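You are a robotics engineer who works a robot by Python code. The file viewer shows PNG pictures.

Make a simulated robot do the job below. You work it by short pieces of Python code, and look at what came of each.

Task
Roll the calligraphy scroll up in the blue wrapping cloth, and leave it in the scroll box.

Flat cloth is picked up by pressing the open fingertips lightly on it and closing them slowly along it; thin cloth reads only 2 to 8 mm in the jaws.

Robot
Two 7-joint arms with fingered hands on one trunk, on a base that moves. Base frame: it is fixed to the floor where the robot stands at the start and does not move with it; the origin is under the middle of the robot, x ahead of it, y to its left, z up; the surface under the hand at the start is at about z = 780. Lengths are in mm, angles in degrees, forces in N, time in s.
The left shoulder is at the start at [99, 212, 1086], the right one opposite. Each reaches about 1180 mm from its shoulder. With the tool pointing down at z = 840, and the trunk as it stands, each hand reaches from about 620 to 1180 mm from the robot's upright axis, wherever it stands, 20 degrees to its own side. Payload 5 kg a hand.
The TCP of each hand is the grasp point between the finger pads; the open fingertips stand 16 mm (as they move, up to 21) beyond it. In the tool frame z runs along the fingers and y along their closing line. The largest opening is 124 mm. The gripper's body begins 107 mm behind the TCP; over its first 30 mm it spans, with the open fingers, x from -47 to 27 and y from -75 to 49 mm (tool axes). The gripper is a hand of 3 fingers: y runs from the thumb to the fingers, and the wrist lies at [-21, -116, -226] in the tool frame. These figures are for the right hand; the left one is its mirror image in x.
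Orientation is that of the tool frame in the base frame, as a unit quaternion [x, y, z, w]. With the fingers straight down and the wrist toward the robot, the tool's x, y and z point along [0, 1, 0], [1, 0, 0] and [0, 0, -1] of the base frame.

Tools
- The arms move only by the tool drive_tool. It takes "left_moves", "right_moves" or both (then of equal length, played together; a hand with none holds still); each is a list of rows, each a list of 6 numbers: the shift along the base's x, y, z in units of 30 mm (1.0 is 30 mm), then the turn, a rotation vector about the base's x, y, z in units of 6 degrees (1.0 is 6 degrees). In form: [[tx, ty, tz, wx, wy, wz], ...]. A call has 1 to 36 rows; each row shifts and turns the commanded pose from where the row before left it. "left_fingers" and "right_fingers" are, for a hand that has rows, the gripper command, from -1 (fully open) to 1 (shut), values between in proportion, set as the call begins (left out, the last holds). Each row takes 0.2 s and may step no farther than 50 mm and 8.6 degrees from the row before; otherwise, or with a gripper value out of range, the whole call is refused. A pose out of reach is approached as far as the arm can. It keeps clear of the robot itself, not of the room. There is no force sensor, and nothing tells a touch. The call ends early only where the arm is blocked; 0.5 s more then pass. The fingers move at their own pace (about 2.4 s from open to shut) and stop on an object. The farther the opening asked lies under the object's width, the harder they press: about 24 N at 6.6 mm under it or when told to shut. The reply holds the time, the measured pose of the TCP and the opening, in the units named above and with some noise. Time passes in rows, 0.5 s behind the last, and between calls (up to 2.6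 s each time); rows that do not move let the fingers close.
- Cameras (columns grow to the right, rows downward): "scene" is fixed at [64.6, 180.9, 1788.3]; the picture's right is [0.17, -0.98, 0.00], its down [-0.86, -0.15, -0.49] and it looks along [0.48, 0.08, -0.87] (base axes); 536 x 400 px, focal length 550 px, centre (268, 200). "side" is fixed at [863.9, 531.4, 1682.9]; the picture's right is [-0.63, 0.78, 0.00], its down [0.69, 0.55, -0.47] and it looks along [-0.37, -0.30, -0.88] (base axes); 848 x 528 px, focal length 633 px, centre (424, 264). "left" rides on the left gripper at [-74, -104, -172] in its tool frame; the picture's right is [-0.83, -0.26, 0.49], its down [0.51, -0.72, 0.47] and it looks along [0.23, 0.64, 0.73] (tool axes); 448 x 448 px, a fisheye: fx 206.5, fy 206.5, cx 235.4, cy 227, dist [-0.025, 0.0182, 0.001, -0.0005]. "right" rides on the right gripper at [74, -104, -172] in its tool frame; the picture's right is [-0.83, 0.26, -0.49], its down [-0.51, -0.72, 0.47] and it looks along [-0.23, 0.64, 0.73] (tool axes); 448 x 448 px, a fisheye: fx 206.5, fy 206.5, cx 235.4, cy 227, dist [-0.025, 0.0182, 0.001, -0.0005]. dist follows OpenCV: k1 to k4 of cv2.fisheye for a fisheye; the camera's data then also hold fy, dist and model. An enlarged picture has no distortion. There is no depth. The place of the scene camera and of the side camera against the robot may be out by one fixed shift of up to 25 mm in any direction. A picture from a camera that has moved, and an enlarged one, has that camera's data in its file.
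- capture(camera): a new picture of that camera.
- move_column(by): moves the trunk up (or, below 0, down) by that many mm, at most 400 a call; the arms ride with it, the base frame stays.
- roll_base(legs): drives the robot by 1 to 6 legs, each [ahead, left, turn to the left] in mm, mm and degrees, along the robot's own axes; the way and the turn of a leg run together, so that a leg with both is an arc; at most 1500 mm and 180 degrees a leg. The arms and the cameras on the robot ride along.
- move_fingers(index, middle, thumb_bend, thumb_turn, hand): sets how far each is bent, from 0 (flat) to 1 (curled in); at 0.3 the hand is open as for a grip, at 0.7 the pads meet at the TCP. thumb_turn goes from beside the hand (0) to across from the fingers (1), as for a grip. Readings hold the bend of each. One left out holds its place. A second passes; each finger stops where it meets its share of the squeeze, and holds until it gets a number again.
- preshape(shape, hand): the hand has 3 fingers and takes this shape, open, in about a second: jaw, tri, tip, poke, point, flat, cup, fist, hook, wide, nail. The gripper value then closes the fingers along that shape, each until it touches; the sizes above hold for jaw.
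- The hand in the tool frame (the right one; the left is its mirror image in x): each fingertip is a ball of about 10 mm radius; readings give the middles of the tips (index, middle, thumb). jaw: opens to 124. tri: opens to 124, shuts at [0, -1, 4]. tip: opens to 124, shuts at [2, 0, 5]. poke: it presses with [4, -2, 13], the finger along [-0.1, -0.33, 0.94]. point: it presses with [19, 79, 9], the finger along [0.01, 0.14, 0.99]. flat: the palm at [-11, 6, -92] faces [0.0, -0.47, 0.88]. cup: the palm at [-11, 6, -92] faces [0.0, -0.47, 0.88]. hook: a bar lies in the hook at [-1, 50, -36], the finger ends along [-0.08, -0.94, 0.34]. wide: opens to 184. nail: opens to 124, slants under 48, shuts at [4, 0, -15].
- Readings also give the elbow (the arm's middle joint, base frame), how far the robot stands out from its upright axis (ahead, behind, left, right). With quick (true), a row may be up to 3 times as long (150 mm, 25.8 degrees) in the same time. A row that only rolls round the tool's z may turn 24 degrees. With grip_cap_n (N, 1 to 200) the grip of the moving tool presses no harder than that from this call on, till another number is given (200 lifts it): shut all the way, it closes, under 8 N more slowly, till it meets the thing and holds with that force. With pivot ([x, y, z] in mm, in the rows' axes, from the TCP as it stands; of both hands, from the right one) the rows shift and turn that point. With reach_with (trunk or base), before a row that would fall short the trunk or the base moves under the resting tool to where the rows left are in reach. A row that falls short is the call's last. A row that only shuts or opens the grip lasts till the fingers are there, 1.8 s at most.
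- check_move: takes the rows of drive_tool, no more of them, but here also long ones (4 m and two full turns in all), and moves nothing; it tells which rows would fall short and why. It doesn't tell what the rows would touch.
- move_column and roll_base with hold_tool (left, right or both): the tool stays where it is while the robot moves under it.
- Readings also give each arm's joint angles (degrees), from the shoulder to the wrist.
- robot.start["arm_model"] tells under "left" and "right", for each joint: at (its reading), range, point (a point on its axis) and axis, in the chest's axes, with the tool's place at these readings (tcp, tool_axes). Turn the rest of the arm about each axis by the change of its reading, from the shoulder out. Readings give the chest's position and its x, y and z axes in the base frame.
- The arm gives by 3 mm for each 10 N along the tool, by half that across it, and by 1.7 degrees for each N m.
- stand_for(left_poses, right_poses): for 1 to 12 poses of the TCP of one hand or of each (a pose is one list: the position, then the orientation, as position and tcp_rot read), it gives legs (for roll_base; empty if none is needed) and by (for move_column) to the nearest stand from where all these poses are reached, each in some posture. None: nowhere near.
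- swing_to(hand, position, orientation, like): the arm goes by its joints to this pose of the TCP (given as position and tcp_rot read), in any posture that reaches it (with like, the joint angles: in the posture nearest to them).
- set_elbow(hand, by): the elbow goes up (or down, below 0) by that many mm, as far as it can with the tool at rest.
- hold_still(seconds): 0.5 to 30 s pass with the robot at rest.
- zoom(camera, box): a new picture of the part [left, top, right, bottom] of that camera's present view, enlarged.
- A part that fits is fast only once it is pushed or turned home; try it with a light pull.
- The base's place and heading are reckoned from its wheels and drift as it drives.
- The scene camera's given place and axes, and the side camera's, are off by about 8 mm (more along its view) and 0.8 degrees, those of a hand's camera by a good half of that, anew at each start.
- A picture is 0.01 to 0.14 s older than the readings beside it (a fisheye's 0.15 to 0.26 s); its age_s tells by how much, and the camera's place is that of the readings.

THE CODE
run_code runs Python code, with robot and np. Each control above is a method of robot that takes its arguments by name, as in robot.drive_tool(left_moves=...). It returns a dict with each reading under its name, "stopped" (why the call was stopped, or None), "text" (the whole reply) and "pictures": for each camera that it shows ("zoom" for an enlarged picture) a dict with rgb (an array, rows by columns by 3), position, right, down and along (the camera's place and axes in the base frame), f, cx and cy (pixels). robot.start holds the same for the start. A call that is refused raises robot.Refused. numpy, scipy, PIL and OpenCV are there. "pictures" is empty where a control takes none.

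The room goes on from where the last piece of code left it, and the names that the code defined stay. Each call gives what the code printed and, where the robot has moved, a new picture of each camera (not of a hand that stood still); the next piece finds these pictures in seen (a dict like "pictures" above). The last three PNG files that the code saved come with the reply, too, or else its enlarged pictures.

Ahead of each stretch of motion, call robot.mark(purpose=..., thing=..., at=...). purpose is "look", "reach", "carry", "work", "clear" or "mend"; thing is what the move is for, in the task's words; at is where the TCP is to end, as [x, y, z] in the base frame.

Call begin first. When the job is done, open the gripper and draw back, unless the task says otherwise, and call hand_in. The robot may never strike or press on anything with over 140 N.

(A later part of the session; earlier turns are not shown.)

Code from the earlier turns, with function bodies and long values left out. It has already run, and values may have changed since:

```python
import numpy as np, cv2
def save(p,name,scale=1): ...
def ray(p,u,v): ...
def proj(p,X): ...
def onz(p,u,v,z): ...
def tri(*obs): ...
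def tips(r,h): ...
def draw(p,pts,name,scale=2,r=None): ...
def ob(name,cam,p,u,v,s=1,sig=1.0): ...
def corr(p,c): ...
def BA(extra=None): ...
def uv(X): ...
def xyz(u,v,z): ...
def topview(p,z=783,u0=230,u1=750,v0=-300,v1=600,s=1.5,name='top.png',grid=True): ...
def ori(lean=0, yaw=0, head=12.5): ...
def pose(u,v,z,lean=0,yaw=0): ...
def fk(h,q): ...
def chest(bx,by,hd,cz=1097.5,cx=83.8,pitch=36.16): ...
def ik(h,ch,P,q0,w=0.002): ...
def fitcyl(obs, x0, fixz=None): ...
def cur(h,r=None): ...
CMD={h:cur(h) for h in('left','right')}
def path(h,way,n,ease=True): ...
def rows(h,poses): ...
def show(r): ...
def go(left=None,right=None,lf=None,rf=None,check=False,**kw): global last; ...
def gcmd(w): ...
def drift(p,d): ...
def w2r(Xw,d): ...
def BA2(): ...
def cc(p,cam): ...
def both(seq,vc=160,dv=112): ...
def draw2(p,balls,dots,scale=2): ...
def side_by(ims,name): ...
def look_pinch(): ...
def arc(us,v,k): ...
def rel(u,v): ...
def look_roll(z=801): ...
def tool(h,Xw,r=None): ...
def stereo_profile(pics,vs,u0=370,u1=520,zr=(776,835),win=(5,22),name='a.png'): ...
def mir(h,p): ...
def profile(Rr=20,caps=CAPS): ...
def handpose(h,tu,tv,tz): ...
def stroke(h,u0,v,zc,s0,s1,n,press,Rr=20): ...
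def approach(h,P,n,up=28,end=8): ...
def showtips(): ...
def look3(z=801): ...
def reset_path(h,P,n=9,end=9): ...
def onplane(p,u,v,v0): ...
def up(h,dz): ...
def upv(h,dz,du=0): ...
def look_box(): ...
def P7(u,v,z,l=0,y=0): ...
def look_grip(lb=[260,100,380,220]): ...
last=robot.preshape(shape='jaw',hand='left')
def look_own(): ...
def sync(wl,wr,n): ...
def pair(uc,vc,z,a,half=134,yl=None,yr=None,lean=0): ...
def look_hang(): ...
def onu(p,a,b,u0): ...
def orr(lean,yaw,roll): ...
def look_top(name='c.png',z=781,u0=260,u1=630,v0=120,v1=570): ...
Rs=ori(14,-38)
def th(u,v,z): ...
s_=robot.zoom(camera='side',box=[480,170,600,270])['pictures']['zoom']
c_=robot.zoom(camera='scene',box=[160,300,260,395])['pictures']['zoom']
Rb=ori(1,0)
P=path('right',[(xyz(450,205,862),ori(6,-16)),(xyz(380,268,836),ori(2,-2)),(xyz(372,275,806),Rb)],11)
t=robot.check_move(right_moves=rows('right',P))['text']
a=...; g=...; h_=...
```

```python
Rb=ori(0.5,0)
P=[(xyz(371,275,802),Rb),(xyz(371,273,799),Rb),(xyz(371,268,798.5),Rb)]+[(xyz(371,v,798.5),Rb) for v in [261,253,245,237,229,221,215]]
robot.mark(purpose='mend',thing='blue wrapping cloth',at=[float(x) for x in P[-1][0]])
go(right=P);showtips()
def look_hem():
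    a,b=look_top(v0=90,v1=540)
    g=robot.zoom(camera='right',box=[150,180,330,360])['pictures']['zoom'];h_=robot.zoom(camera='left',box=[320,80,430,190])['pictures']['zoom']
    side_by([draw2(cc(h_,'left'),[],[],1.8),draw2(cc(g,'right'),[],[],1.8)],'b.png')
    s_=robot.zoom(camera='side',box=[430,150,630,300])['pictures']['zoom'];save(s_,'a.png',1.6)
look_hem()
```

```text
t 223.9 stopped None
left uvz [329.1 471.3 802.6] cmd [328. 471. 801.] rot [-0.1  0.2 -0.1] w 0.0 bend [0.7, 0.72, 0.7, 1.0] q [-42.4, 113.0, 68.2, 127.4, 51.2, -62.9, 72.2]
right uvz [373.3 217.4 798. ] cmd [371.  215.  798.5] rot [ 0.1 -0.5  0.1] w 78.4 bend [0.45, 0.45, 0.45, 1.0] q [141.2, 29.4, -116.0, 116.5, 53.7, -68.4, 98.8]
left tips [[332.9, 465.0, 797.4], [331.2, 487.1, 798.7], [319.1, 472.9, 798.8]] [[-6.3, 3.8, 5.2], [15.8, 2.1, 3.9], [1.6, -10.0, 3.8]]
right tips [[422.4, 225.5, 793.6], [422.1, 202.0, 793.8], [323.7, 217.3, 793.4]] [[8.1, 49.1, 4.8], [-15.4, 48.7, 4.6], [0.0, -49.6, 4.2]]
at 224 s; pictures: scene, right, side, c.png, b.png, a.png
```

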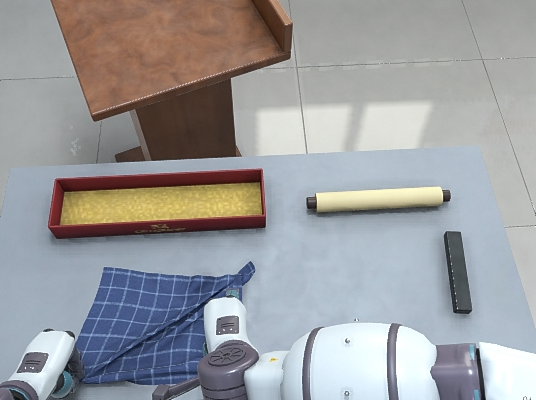

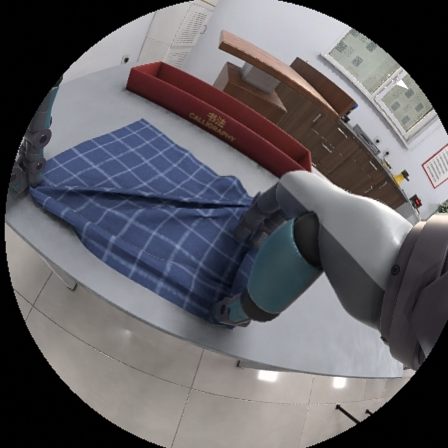

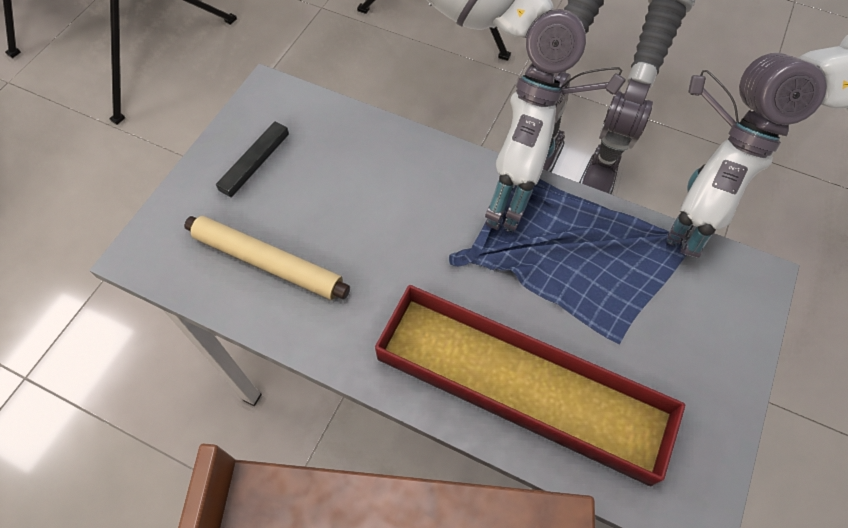

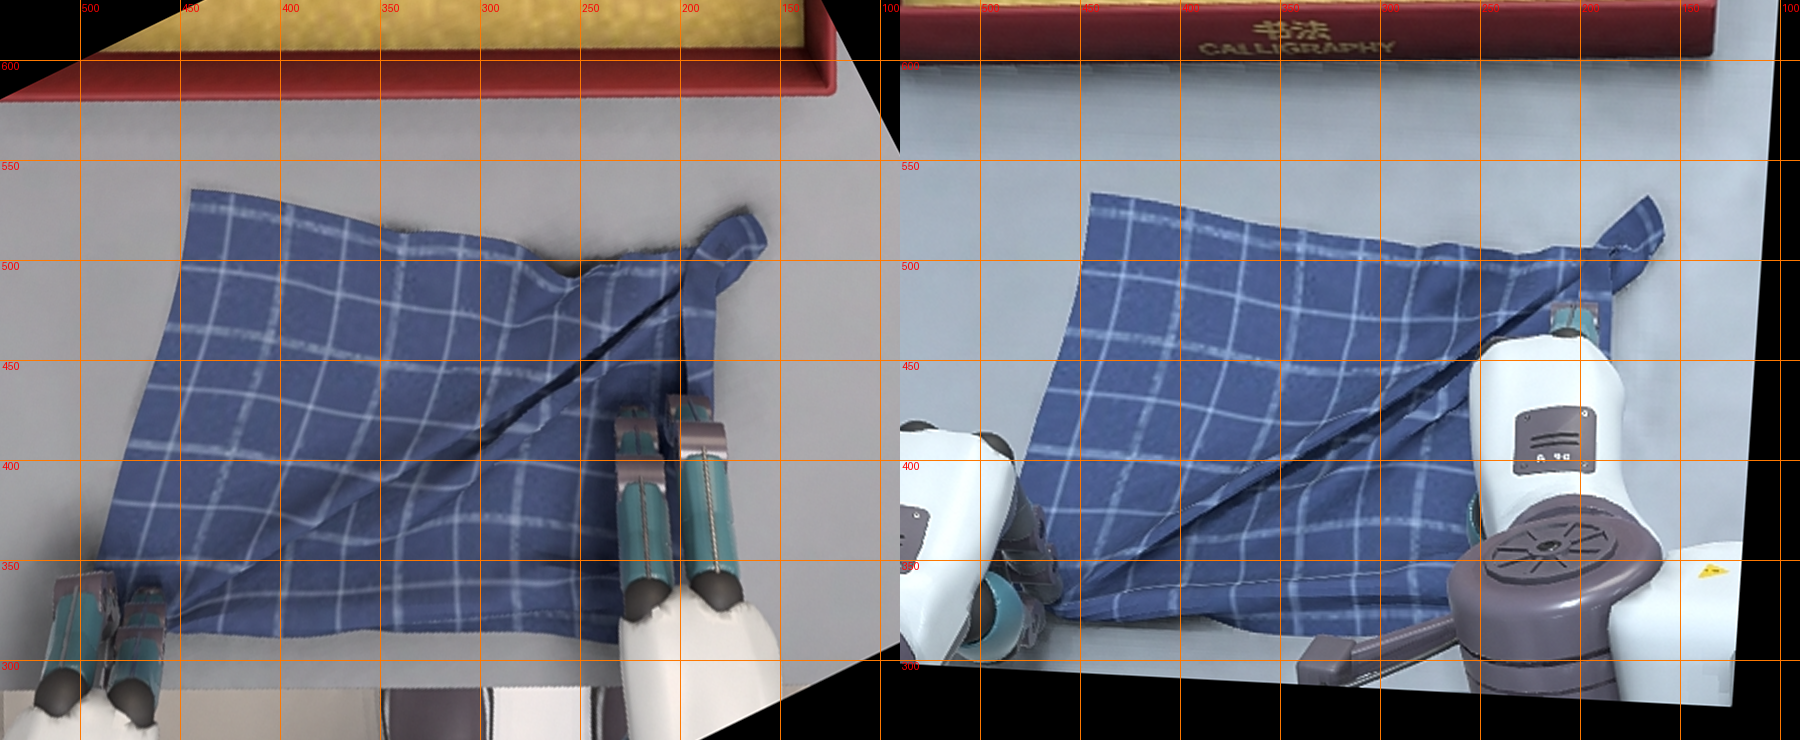

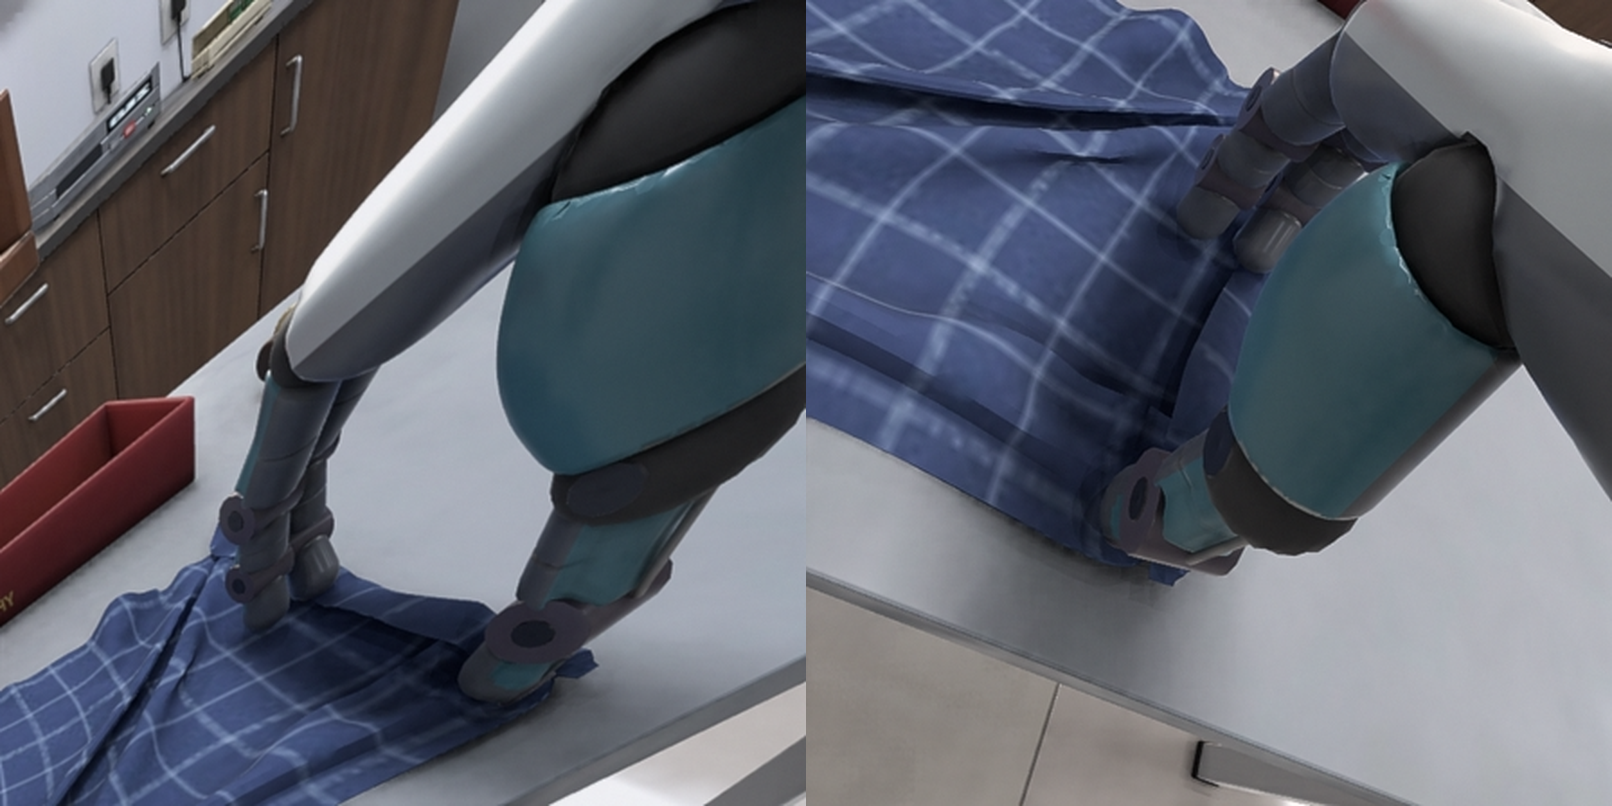

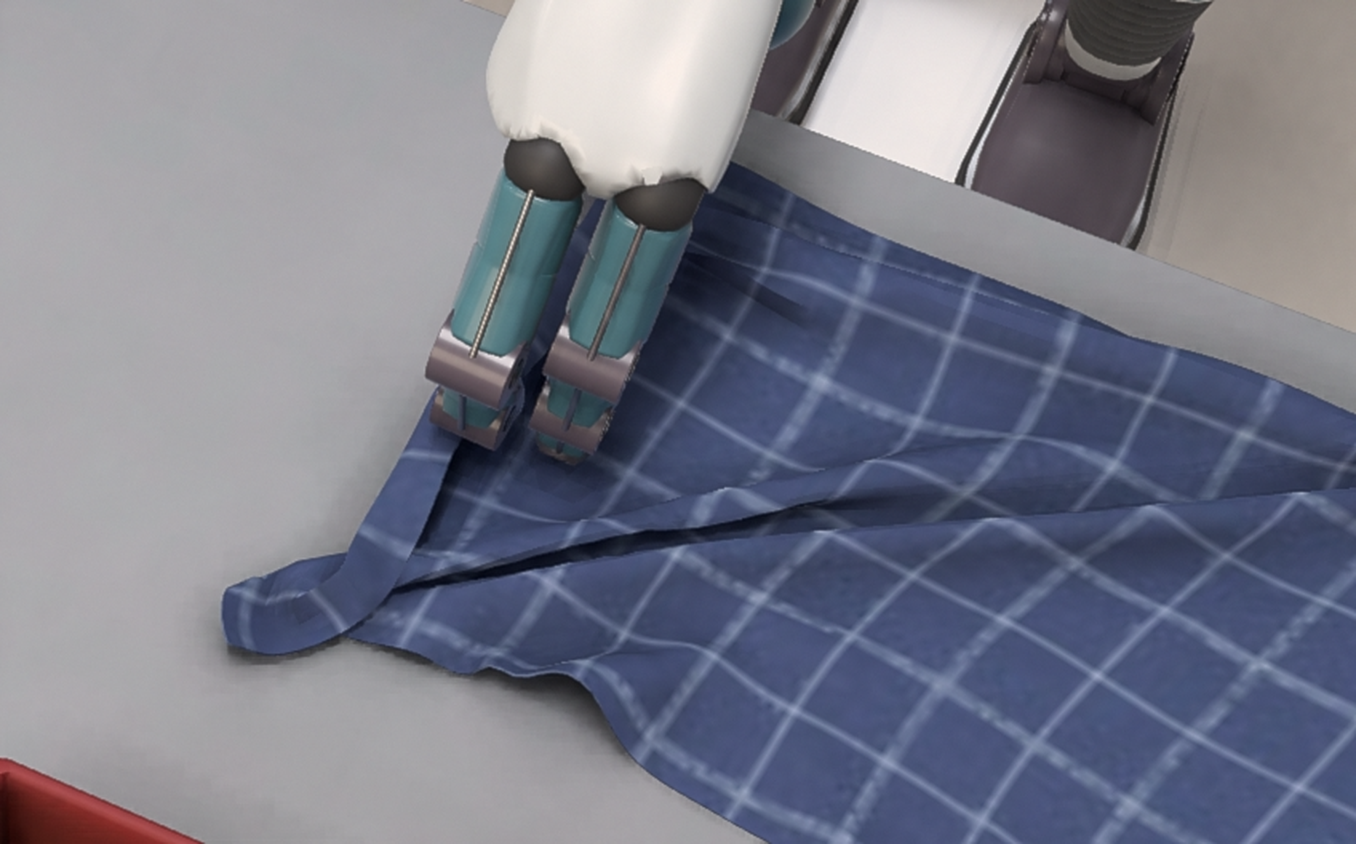

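```python
P=[(xyz(371,v,z),Rb) for v,z in [(211,798.5),(204,798.5),(196,798.5),(188,798.5),(180,798.5),(172,798.5),(164,798.5),(156,798.5),(148,799.5),(139,805),(131,817),(125,833),(122,845)]]
robot.mark(purpose='mend',thing='blue wrapping cloth',at=[float(x) for x in P[-1][0]])
go(right=P);showtips()
look_hem()
```

```text
t 227.6 stopped None
left uvz [329.2 471.2 802.4] cmd [328. 471. 801.] rot [ 0.   0.2 -0.1] w 0.0 bend [0.7, 0.72, 0.7, 1.0] q [-42.3, 113.0, 68.3, 127.5, 51.4, -63.0, 72.1]
right uvz [372.3 123.3 846.4] cmd [371. 122. 845.] rot [ 0.1 -0.5  0. ] w 78.4 bend [0.45, 0.45, 0.45, 1.0] q [147.9, 41.0, -118.1, 121.2, 57.3, -65.3, 90.5]
left tips [[333.0, 464.9, 797.2], [331.3, 487.0, 798.5], [319.2, 472.8, 798.6]] [[-6.3, 3.8, 5.2], [15.8, 2.1, 3.9], [1.6, -10.0, 3.8]]
right tips [[421.5, 131.4, 842.0], [421.1, 107.9, 842.2], [322.8, 123.3, 841.8]] [[8.1, 49.1, 4.8], [-15.4, 48.7, 4.6], [0.0, -49.6, 4.2]]
at 230 s; pictures: scene, right, side, c.png, b.png, a.png
```

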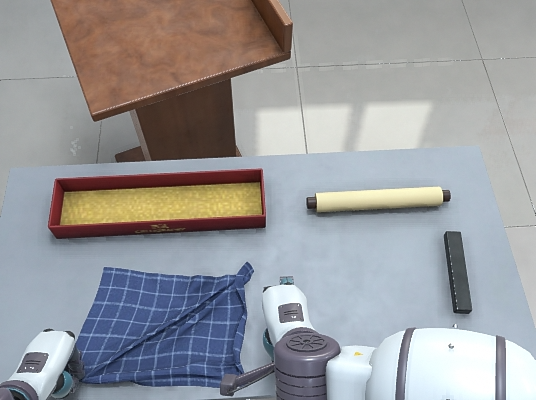

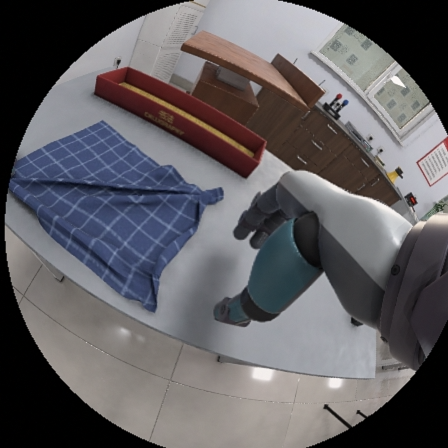

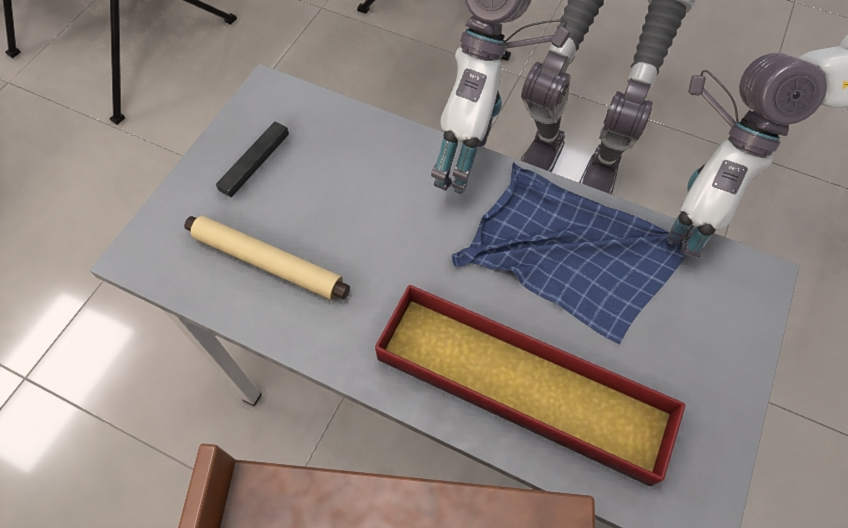

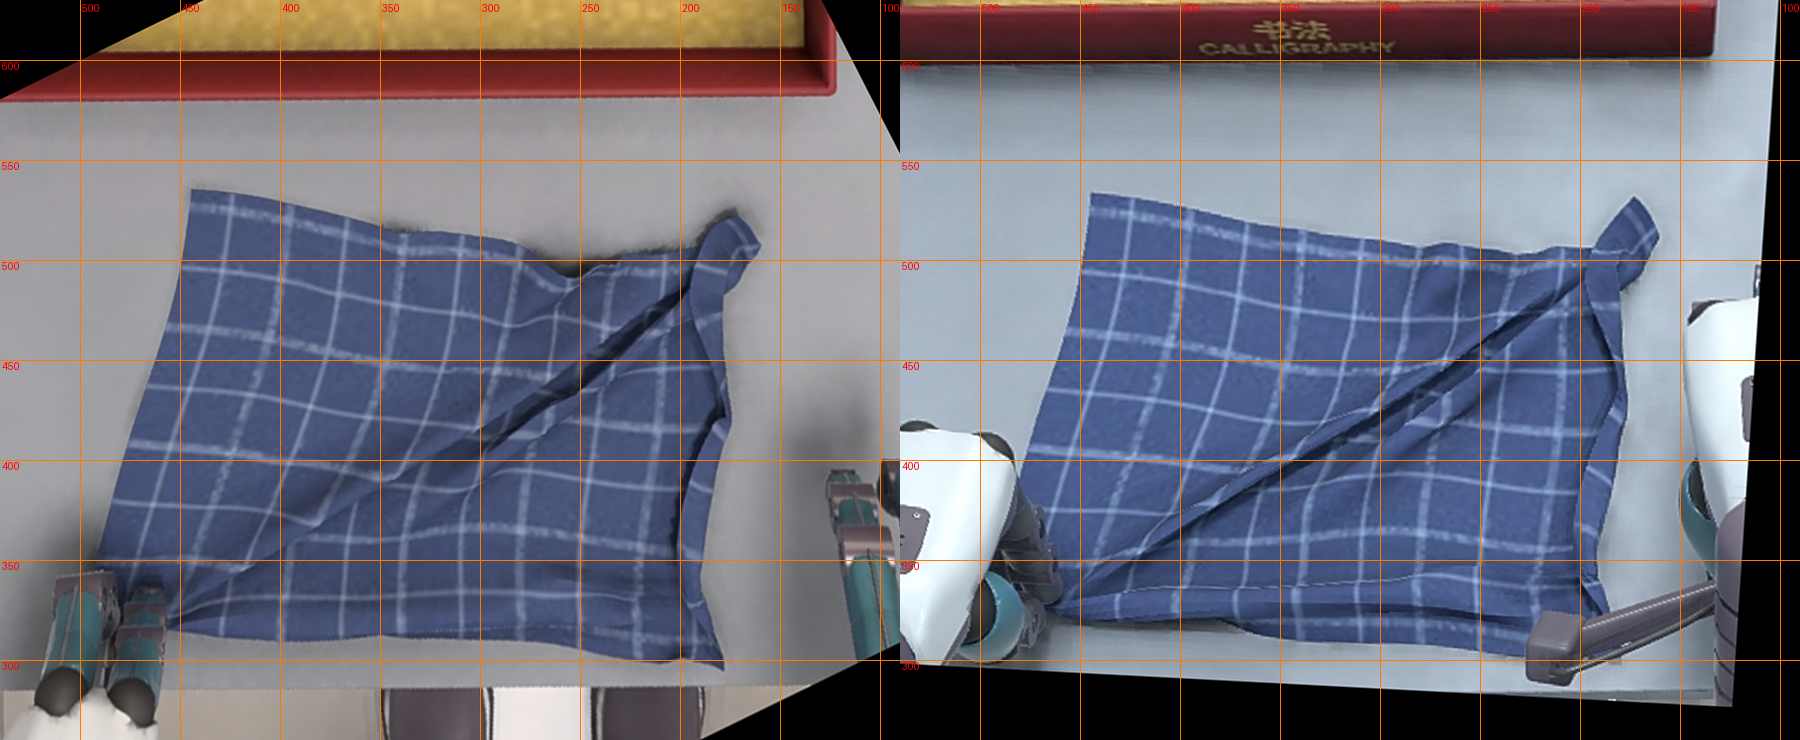

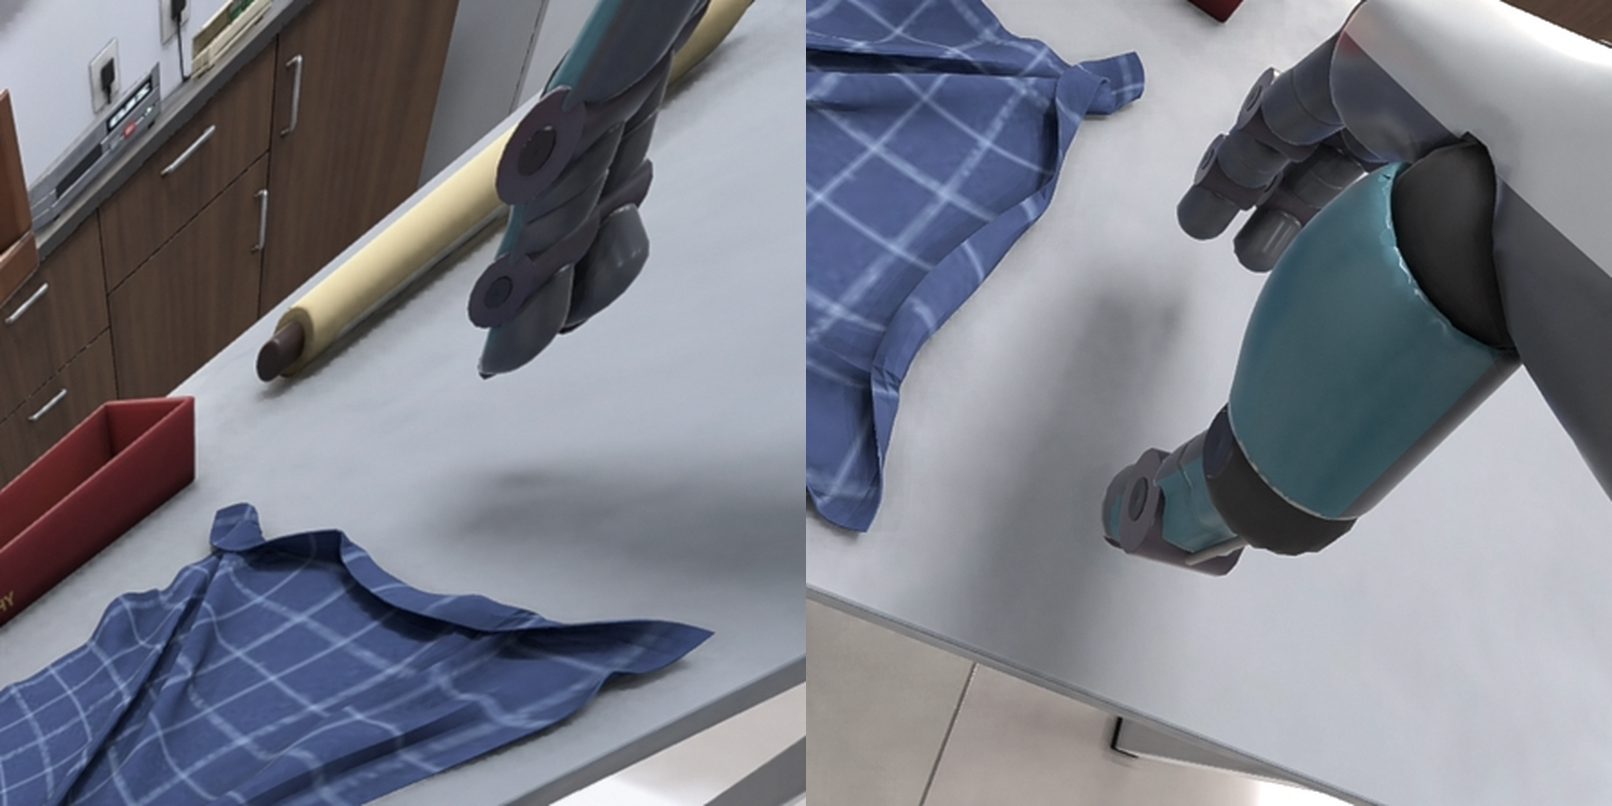

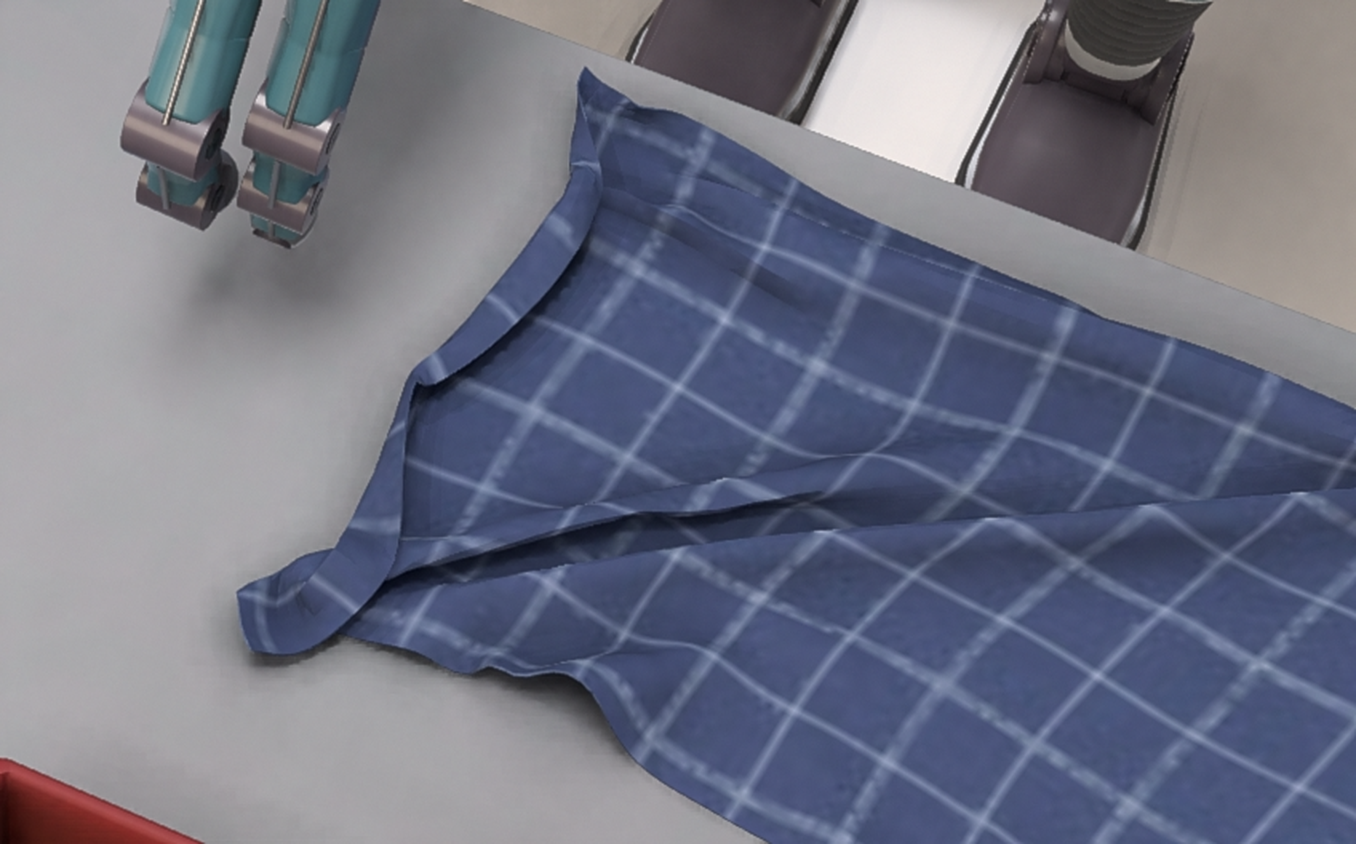

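```python
CMD['right']=cur('right')
Rp=ori(1,10)
P=path('right',[(xyz(345,200,845),ori(1,7)),(xyz(334,228,824),Rp),(xyz(333,228,806),Rp)],9)
t=robot.check_move(right_moves=rows('right',P))['text'];print(t)
if t.startswith('every row'):
    robot.mark(purpose='mend',thing='blue wrapping cloth',at=[float(x) for x in P[-1][0]])
    go(right=P,rf=gcmd(35));showtips()
    TT=tips(last,'right');G=[np.r_[t[:2],781] for t in TT]
    g=robot.zoom(camera='right',box=[170,200,300,330])['pictures']['zoom'];h_=robot.zoom(camera='left',box=[340,105,430,195])['pictures']['zoom']
    side_by([draw2(cc(h_,'left'),TT,G,1.8),draw2(cc(g,'right'),TT,G,1.8)],'b.png')
```

```text
every row is in reach
right fingertips at the last pose, as now bent (base frame): [[317.0, 320.0, 800.0], [326.0, 298.0, 800.0], [229.0, 275.0, 799.0]]
t 235.0 stopped None
left uvz [329.5 470.2 801.7] cmd [328. 471. 801.] rot [ 0.   0.2 -0.1] w 0.0 bend [0.7, 0.72, 0.7, 1.0] q [-41.8, 112.8, 68.6, 127.7, 51.8, -63.4, 71.8]
right uvz [332.  226.5 804.5] cmd [333. 228. 806.] rot [-0.  -0.9 10.1] w 34.1 bend [0.59, 0.59, 0.59, 1.0] q [143.6, 31.1, -116.6, 122.5, 52.2, -64.8, 94.5]
left tips [[333.3, 463.9, 796.5], [331.6, 486.0, 797.8], [319.5, 471.8, 797.9]] [[-6.3, 3.8, 5.2], [15.8, 2.1, 3.9], [1.6, -10.0, 3.8]]
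right tips [[357.1, 239.1, 800.3], [361.5, 215.8, 800.3], [304.8, 221.9, 799.8]] [[8.0, 26.9, 4.6], [-15.7, 27.1, 4.6], [0.2, -27.7, 4.3]]
at 235 s; pictures: scene, right, side, b.png
```

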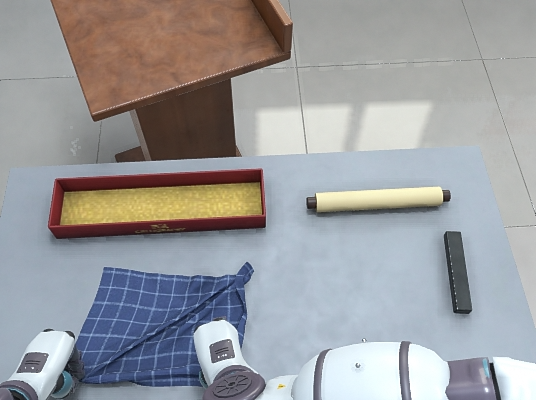

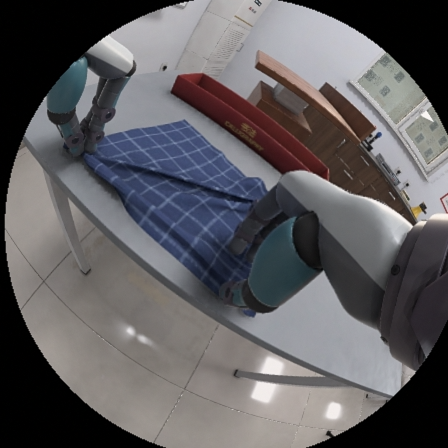

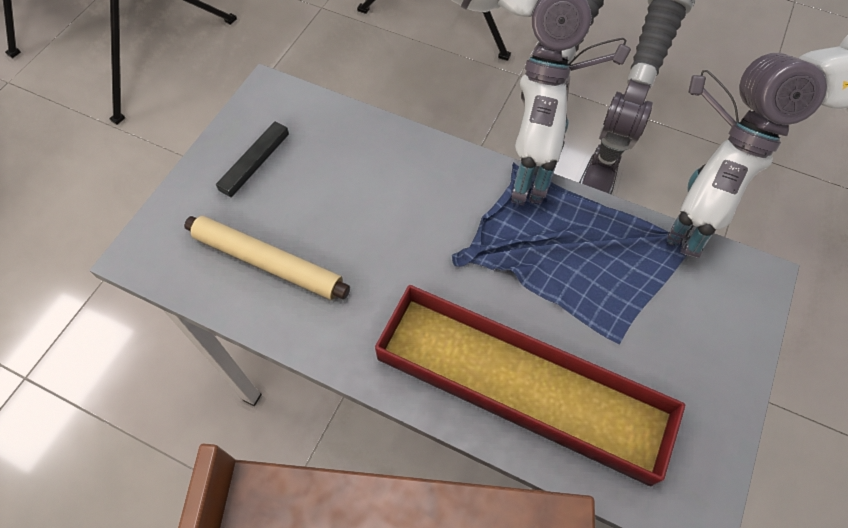

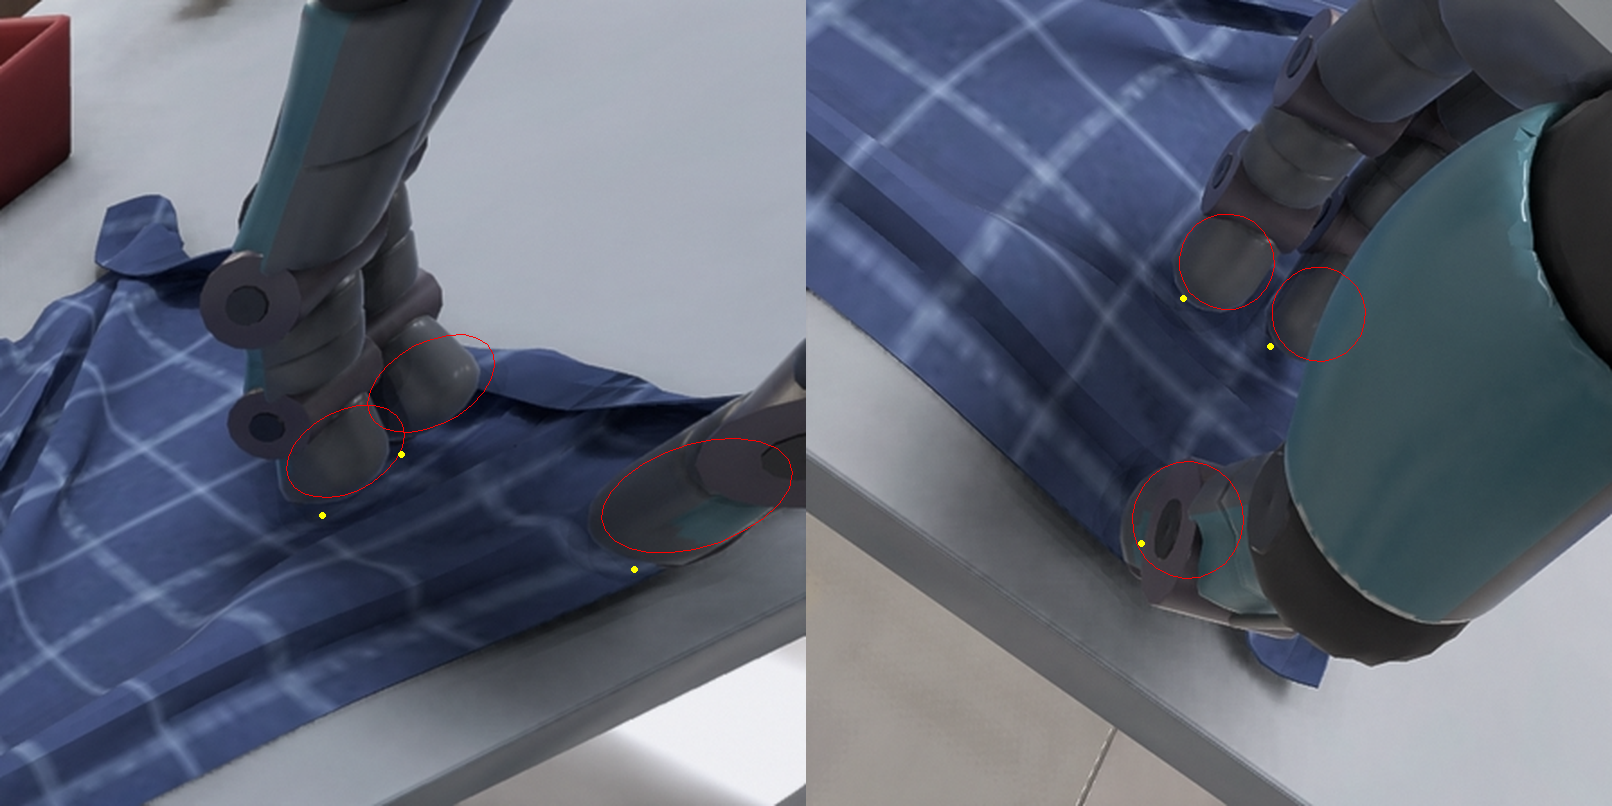

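```python
Q=xyz(337,229,794.5)
robot.mark(purpose='mend',thing='blue wrapping cloth',at=[float(x) for x in Q])
go(right=[(xyz(336,229,801),Rp),(xyz(337,229,796.5),Rp),(Q,Rp)])
go(right=[(Q,Rp)]*5,rf=1,grip_cap_n=200);showtips()
g=robot.zoom(camera='right',box=[170,200,300,330])['pictures']['zoom'];h_=robot.zoom(camera='left',box=[340,105,430,195])['pictures']['zoom']
side_by([draw2(cc(h_,'left'),[],[],1.8),draw2(cc(g,'right'),[],[],1.8)],'b.png')
s_=robot.zoom(camera='side',box=[430,150,630,300])['pictures']['zoom'];save(s_,'a.png',1.6)
```

```text
t 235.9 stopped None
left uvz [329.  471.1 802.7] cmd [328. 471. 801.] rot [-0.1  0.1 -0.1] w 0.0 bend [0.7, 0.72, 0.7, 1.0] q [-42.5, 113.1, 68.2, 127.4, 51.1, -62.9, 72.2]
right uvz [336.3 228.8 796. ] cmd [337.  229.  794.5] rot [ 0.1 -0.7 10.1] w 34.1 bend [0.59, 0.59, 0.59, 1.0] q [142.1, 30.5, -117.2, 121.3, 51.1, -63.9, 94.7]
t 237.4 stopped None
left uvz [329.  471.3 802.9] cmd [328. 471. 801.] rot [-0.1  0.1 -0.1] w 0.0 bend [0.7, 0.72, 0.7, 1.0] q [-42.4, 113.0, 68.2, 127.4, 51.2, -62.9, 72.2]
right uvz [334.6 228.  797.5] cmd [337.  229.  794.5] rot [ 0.2 -0.4 10. ] w 0.2 bend [0.7, 0.7, 0.68, 1.0] q [142.2, 30.6, -117.2, 121.3, 51.5, -63.8, 94.5]
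left tips [[332.8, 465.0, 797.7], [331.1, 487.1, 799.0], [319.0, 472.9, 799.1]] [[-6.3, 3.8, 5.2], [15.8, 2.1, 3.9], [1.6, -10.0, 3.8]]
right tips [[336.5, 236.3, 792.6], [344.3, 213.1, 791.9], [318.5, 224.6, 793.0]] [[7.8, 3.3, 4.9], [-16.4, 6.9, 5.6], [-0.6, -16.5, 4.4]]
at 238 s; pictures: scene, right, side, b.png, a.png
```

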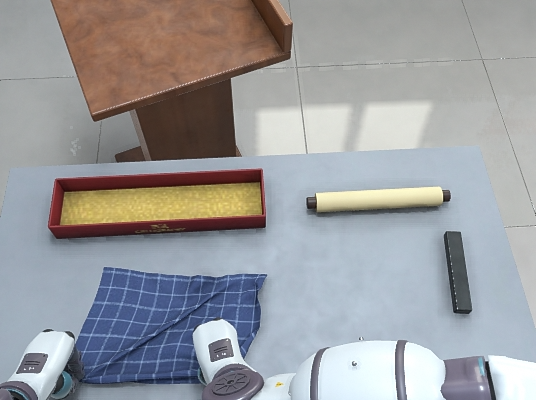

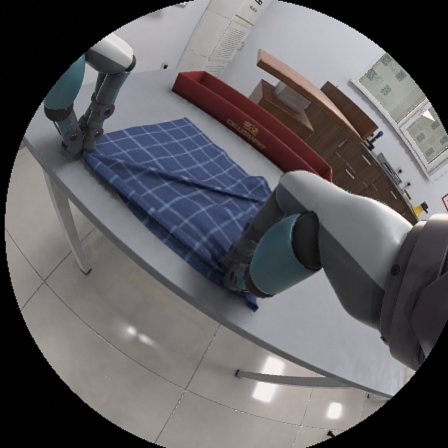

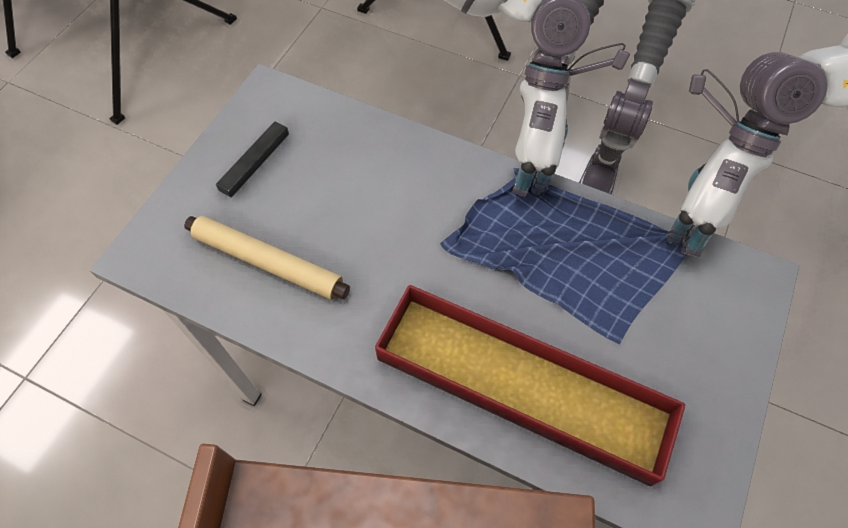

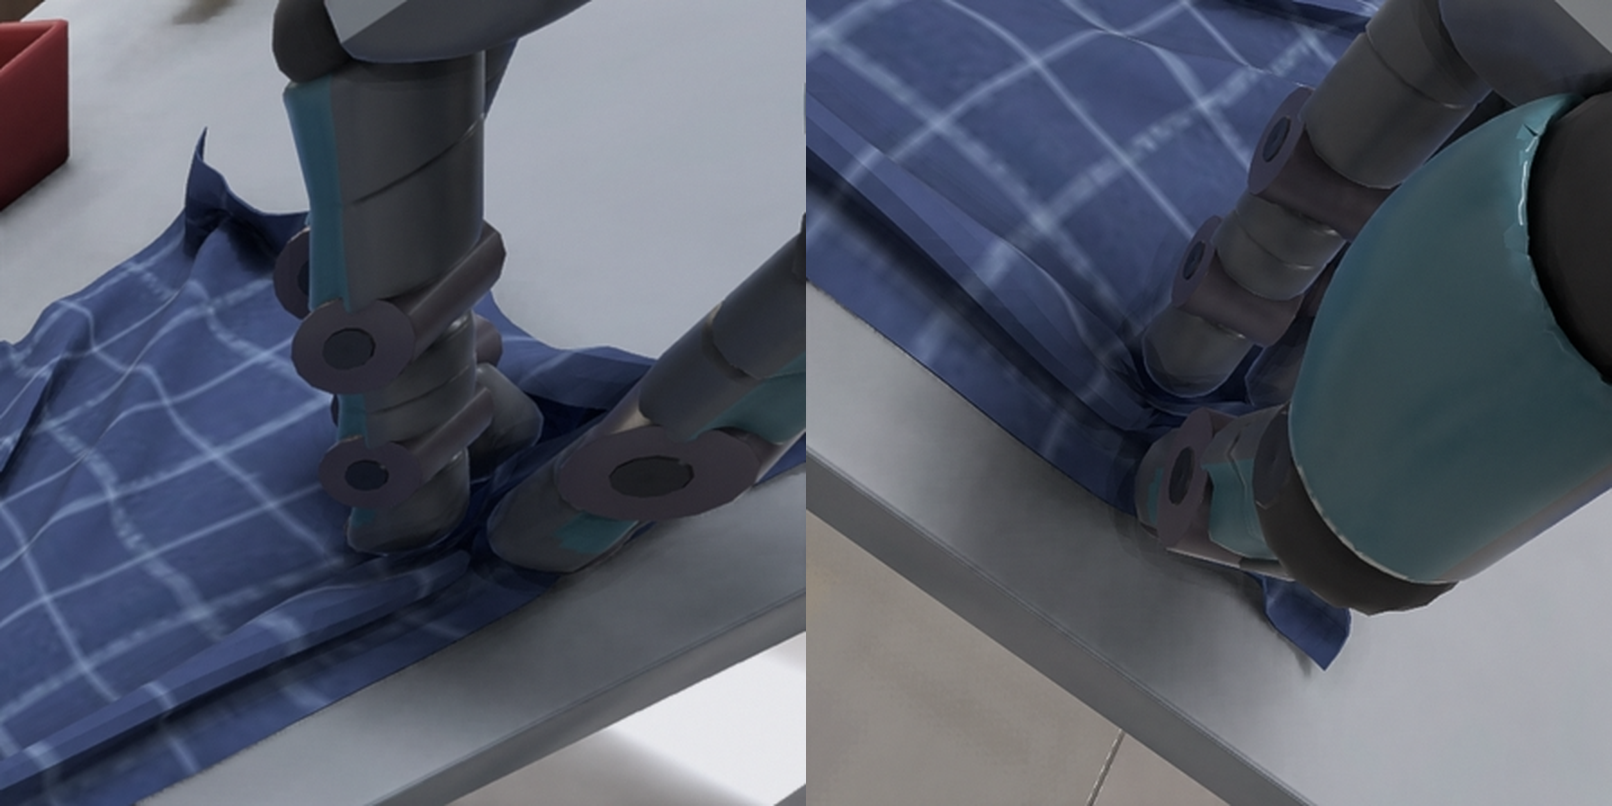

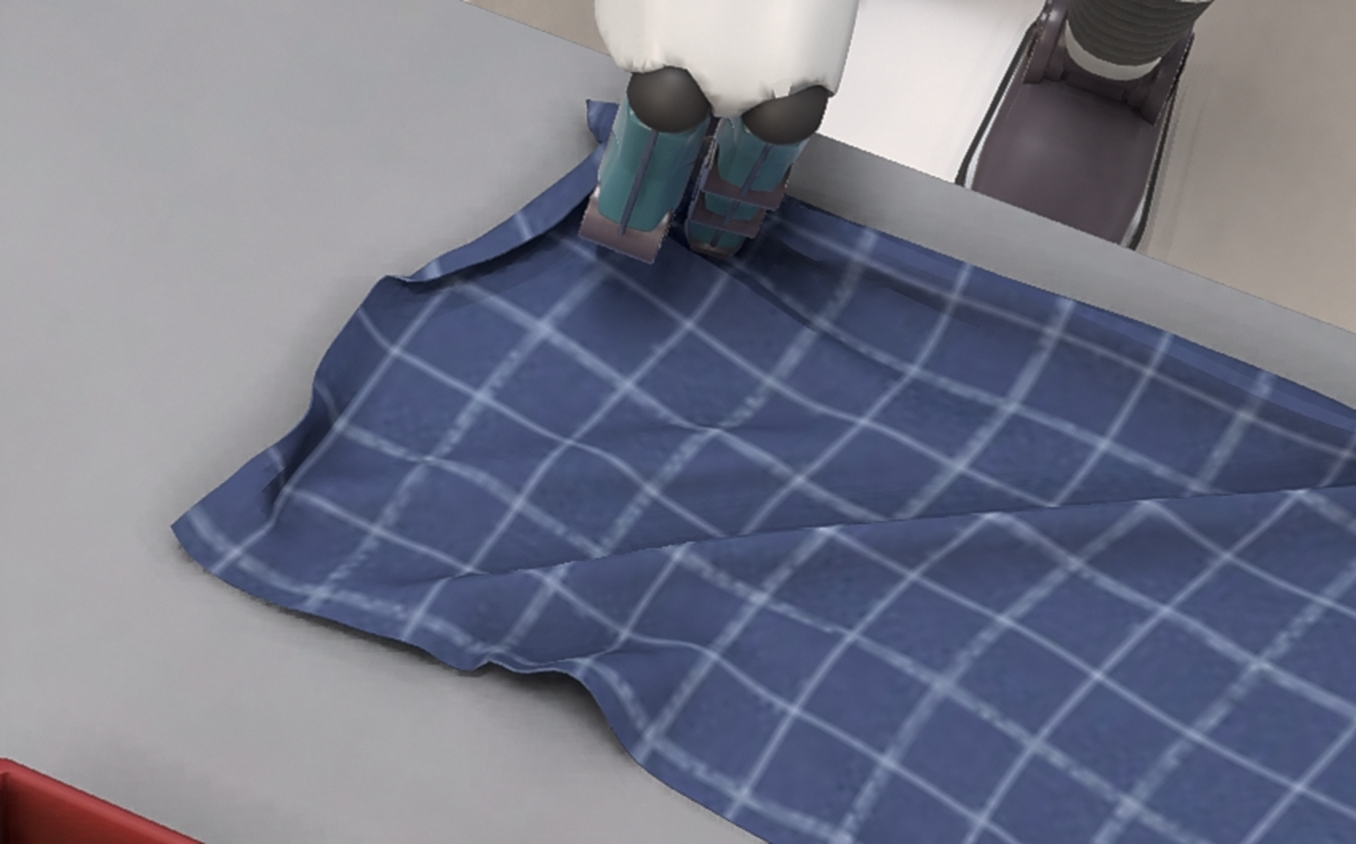

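```python
a,b=look_top(v0=90,v1=540);save(a,'a.png',1.6)
```

```text
at 241 s; pictures: c.png, a.png
```

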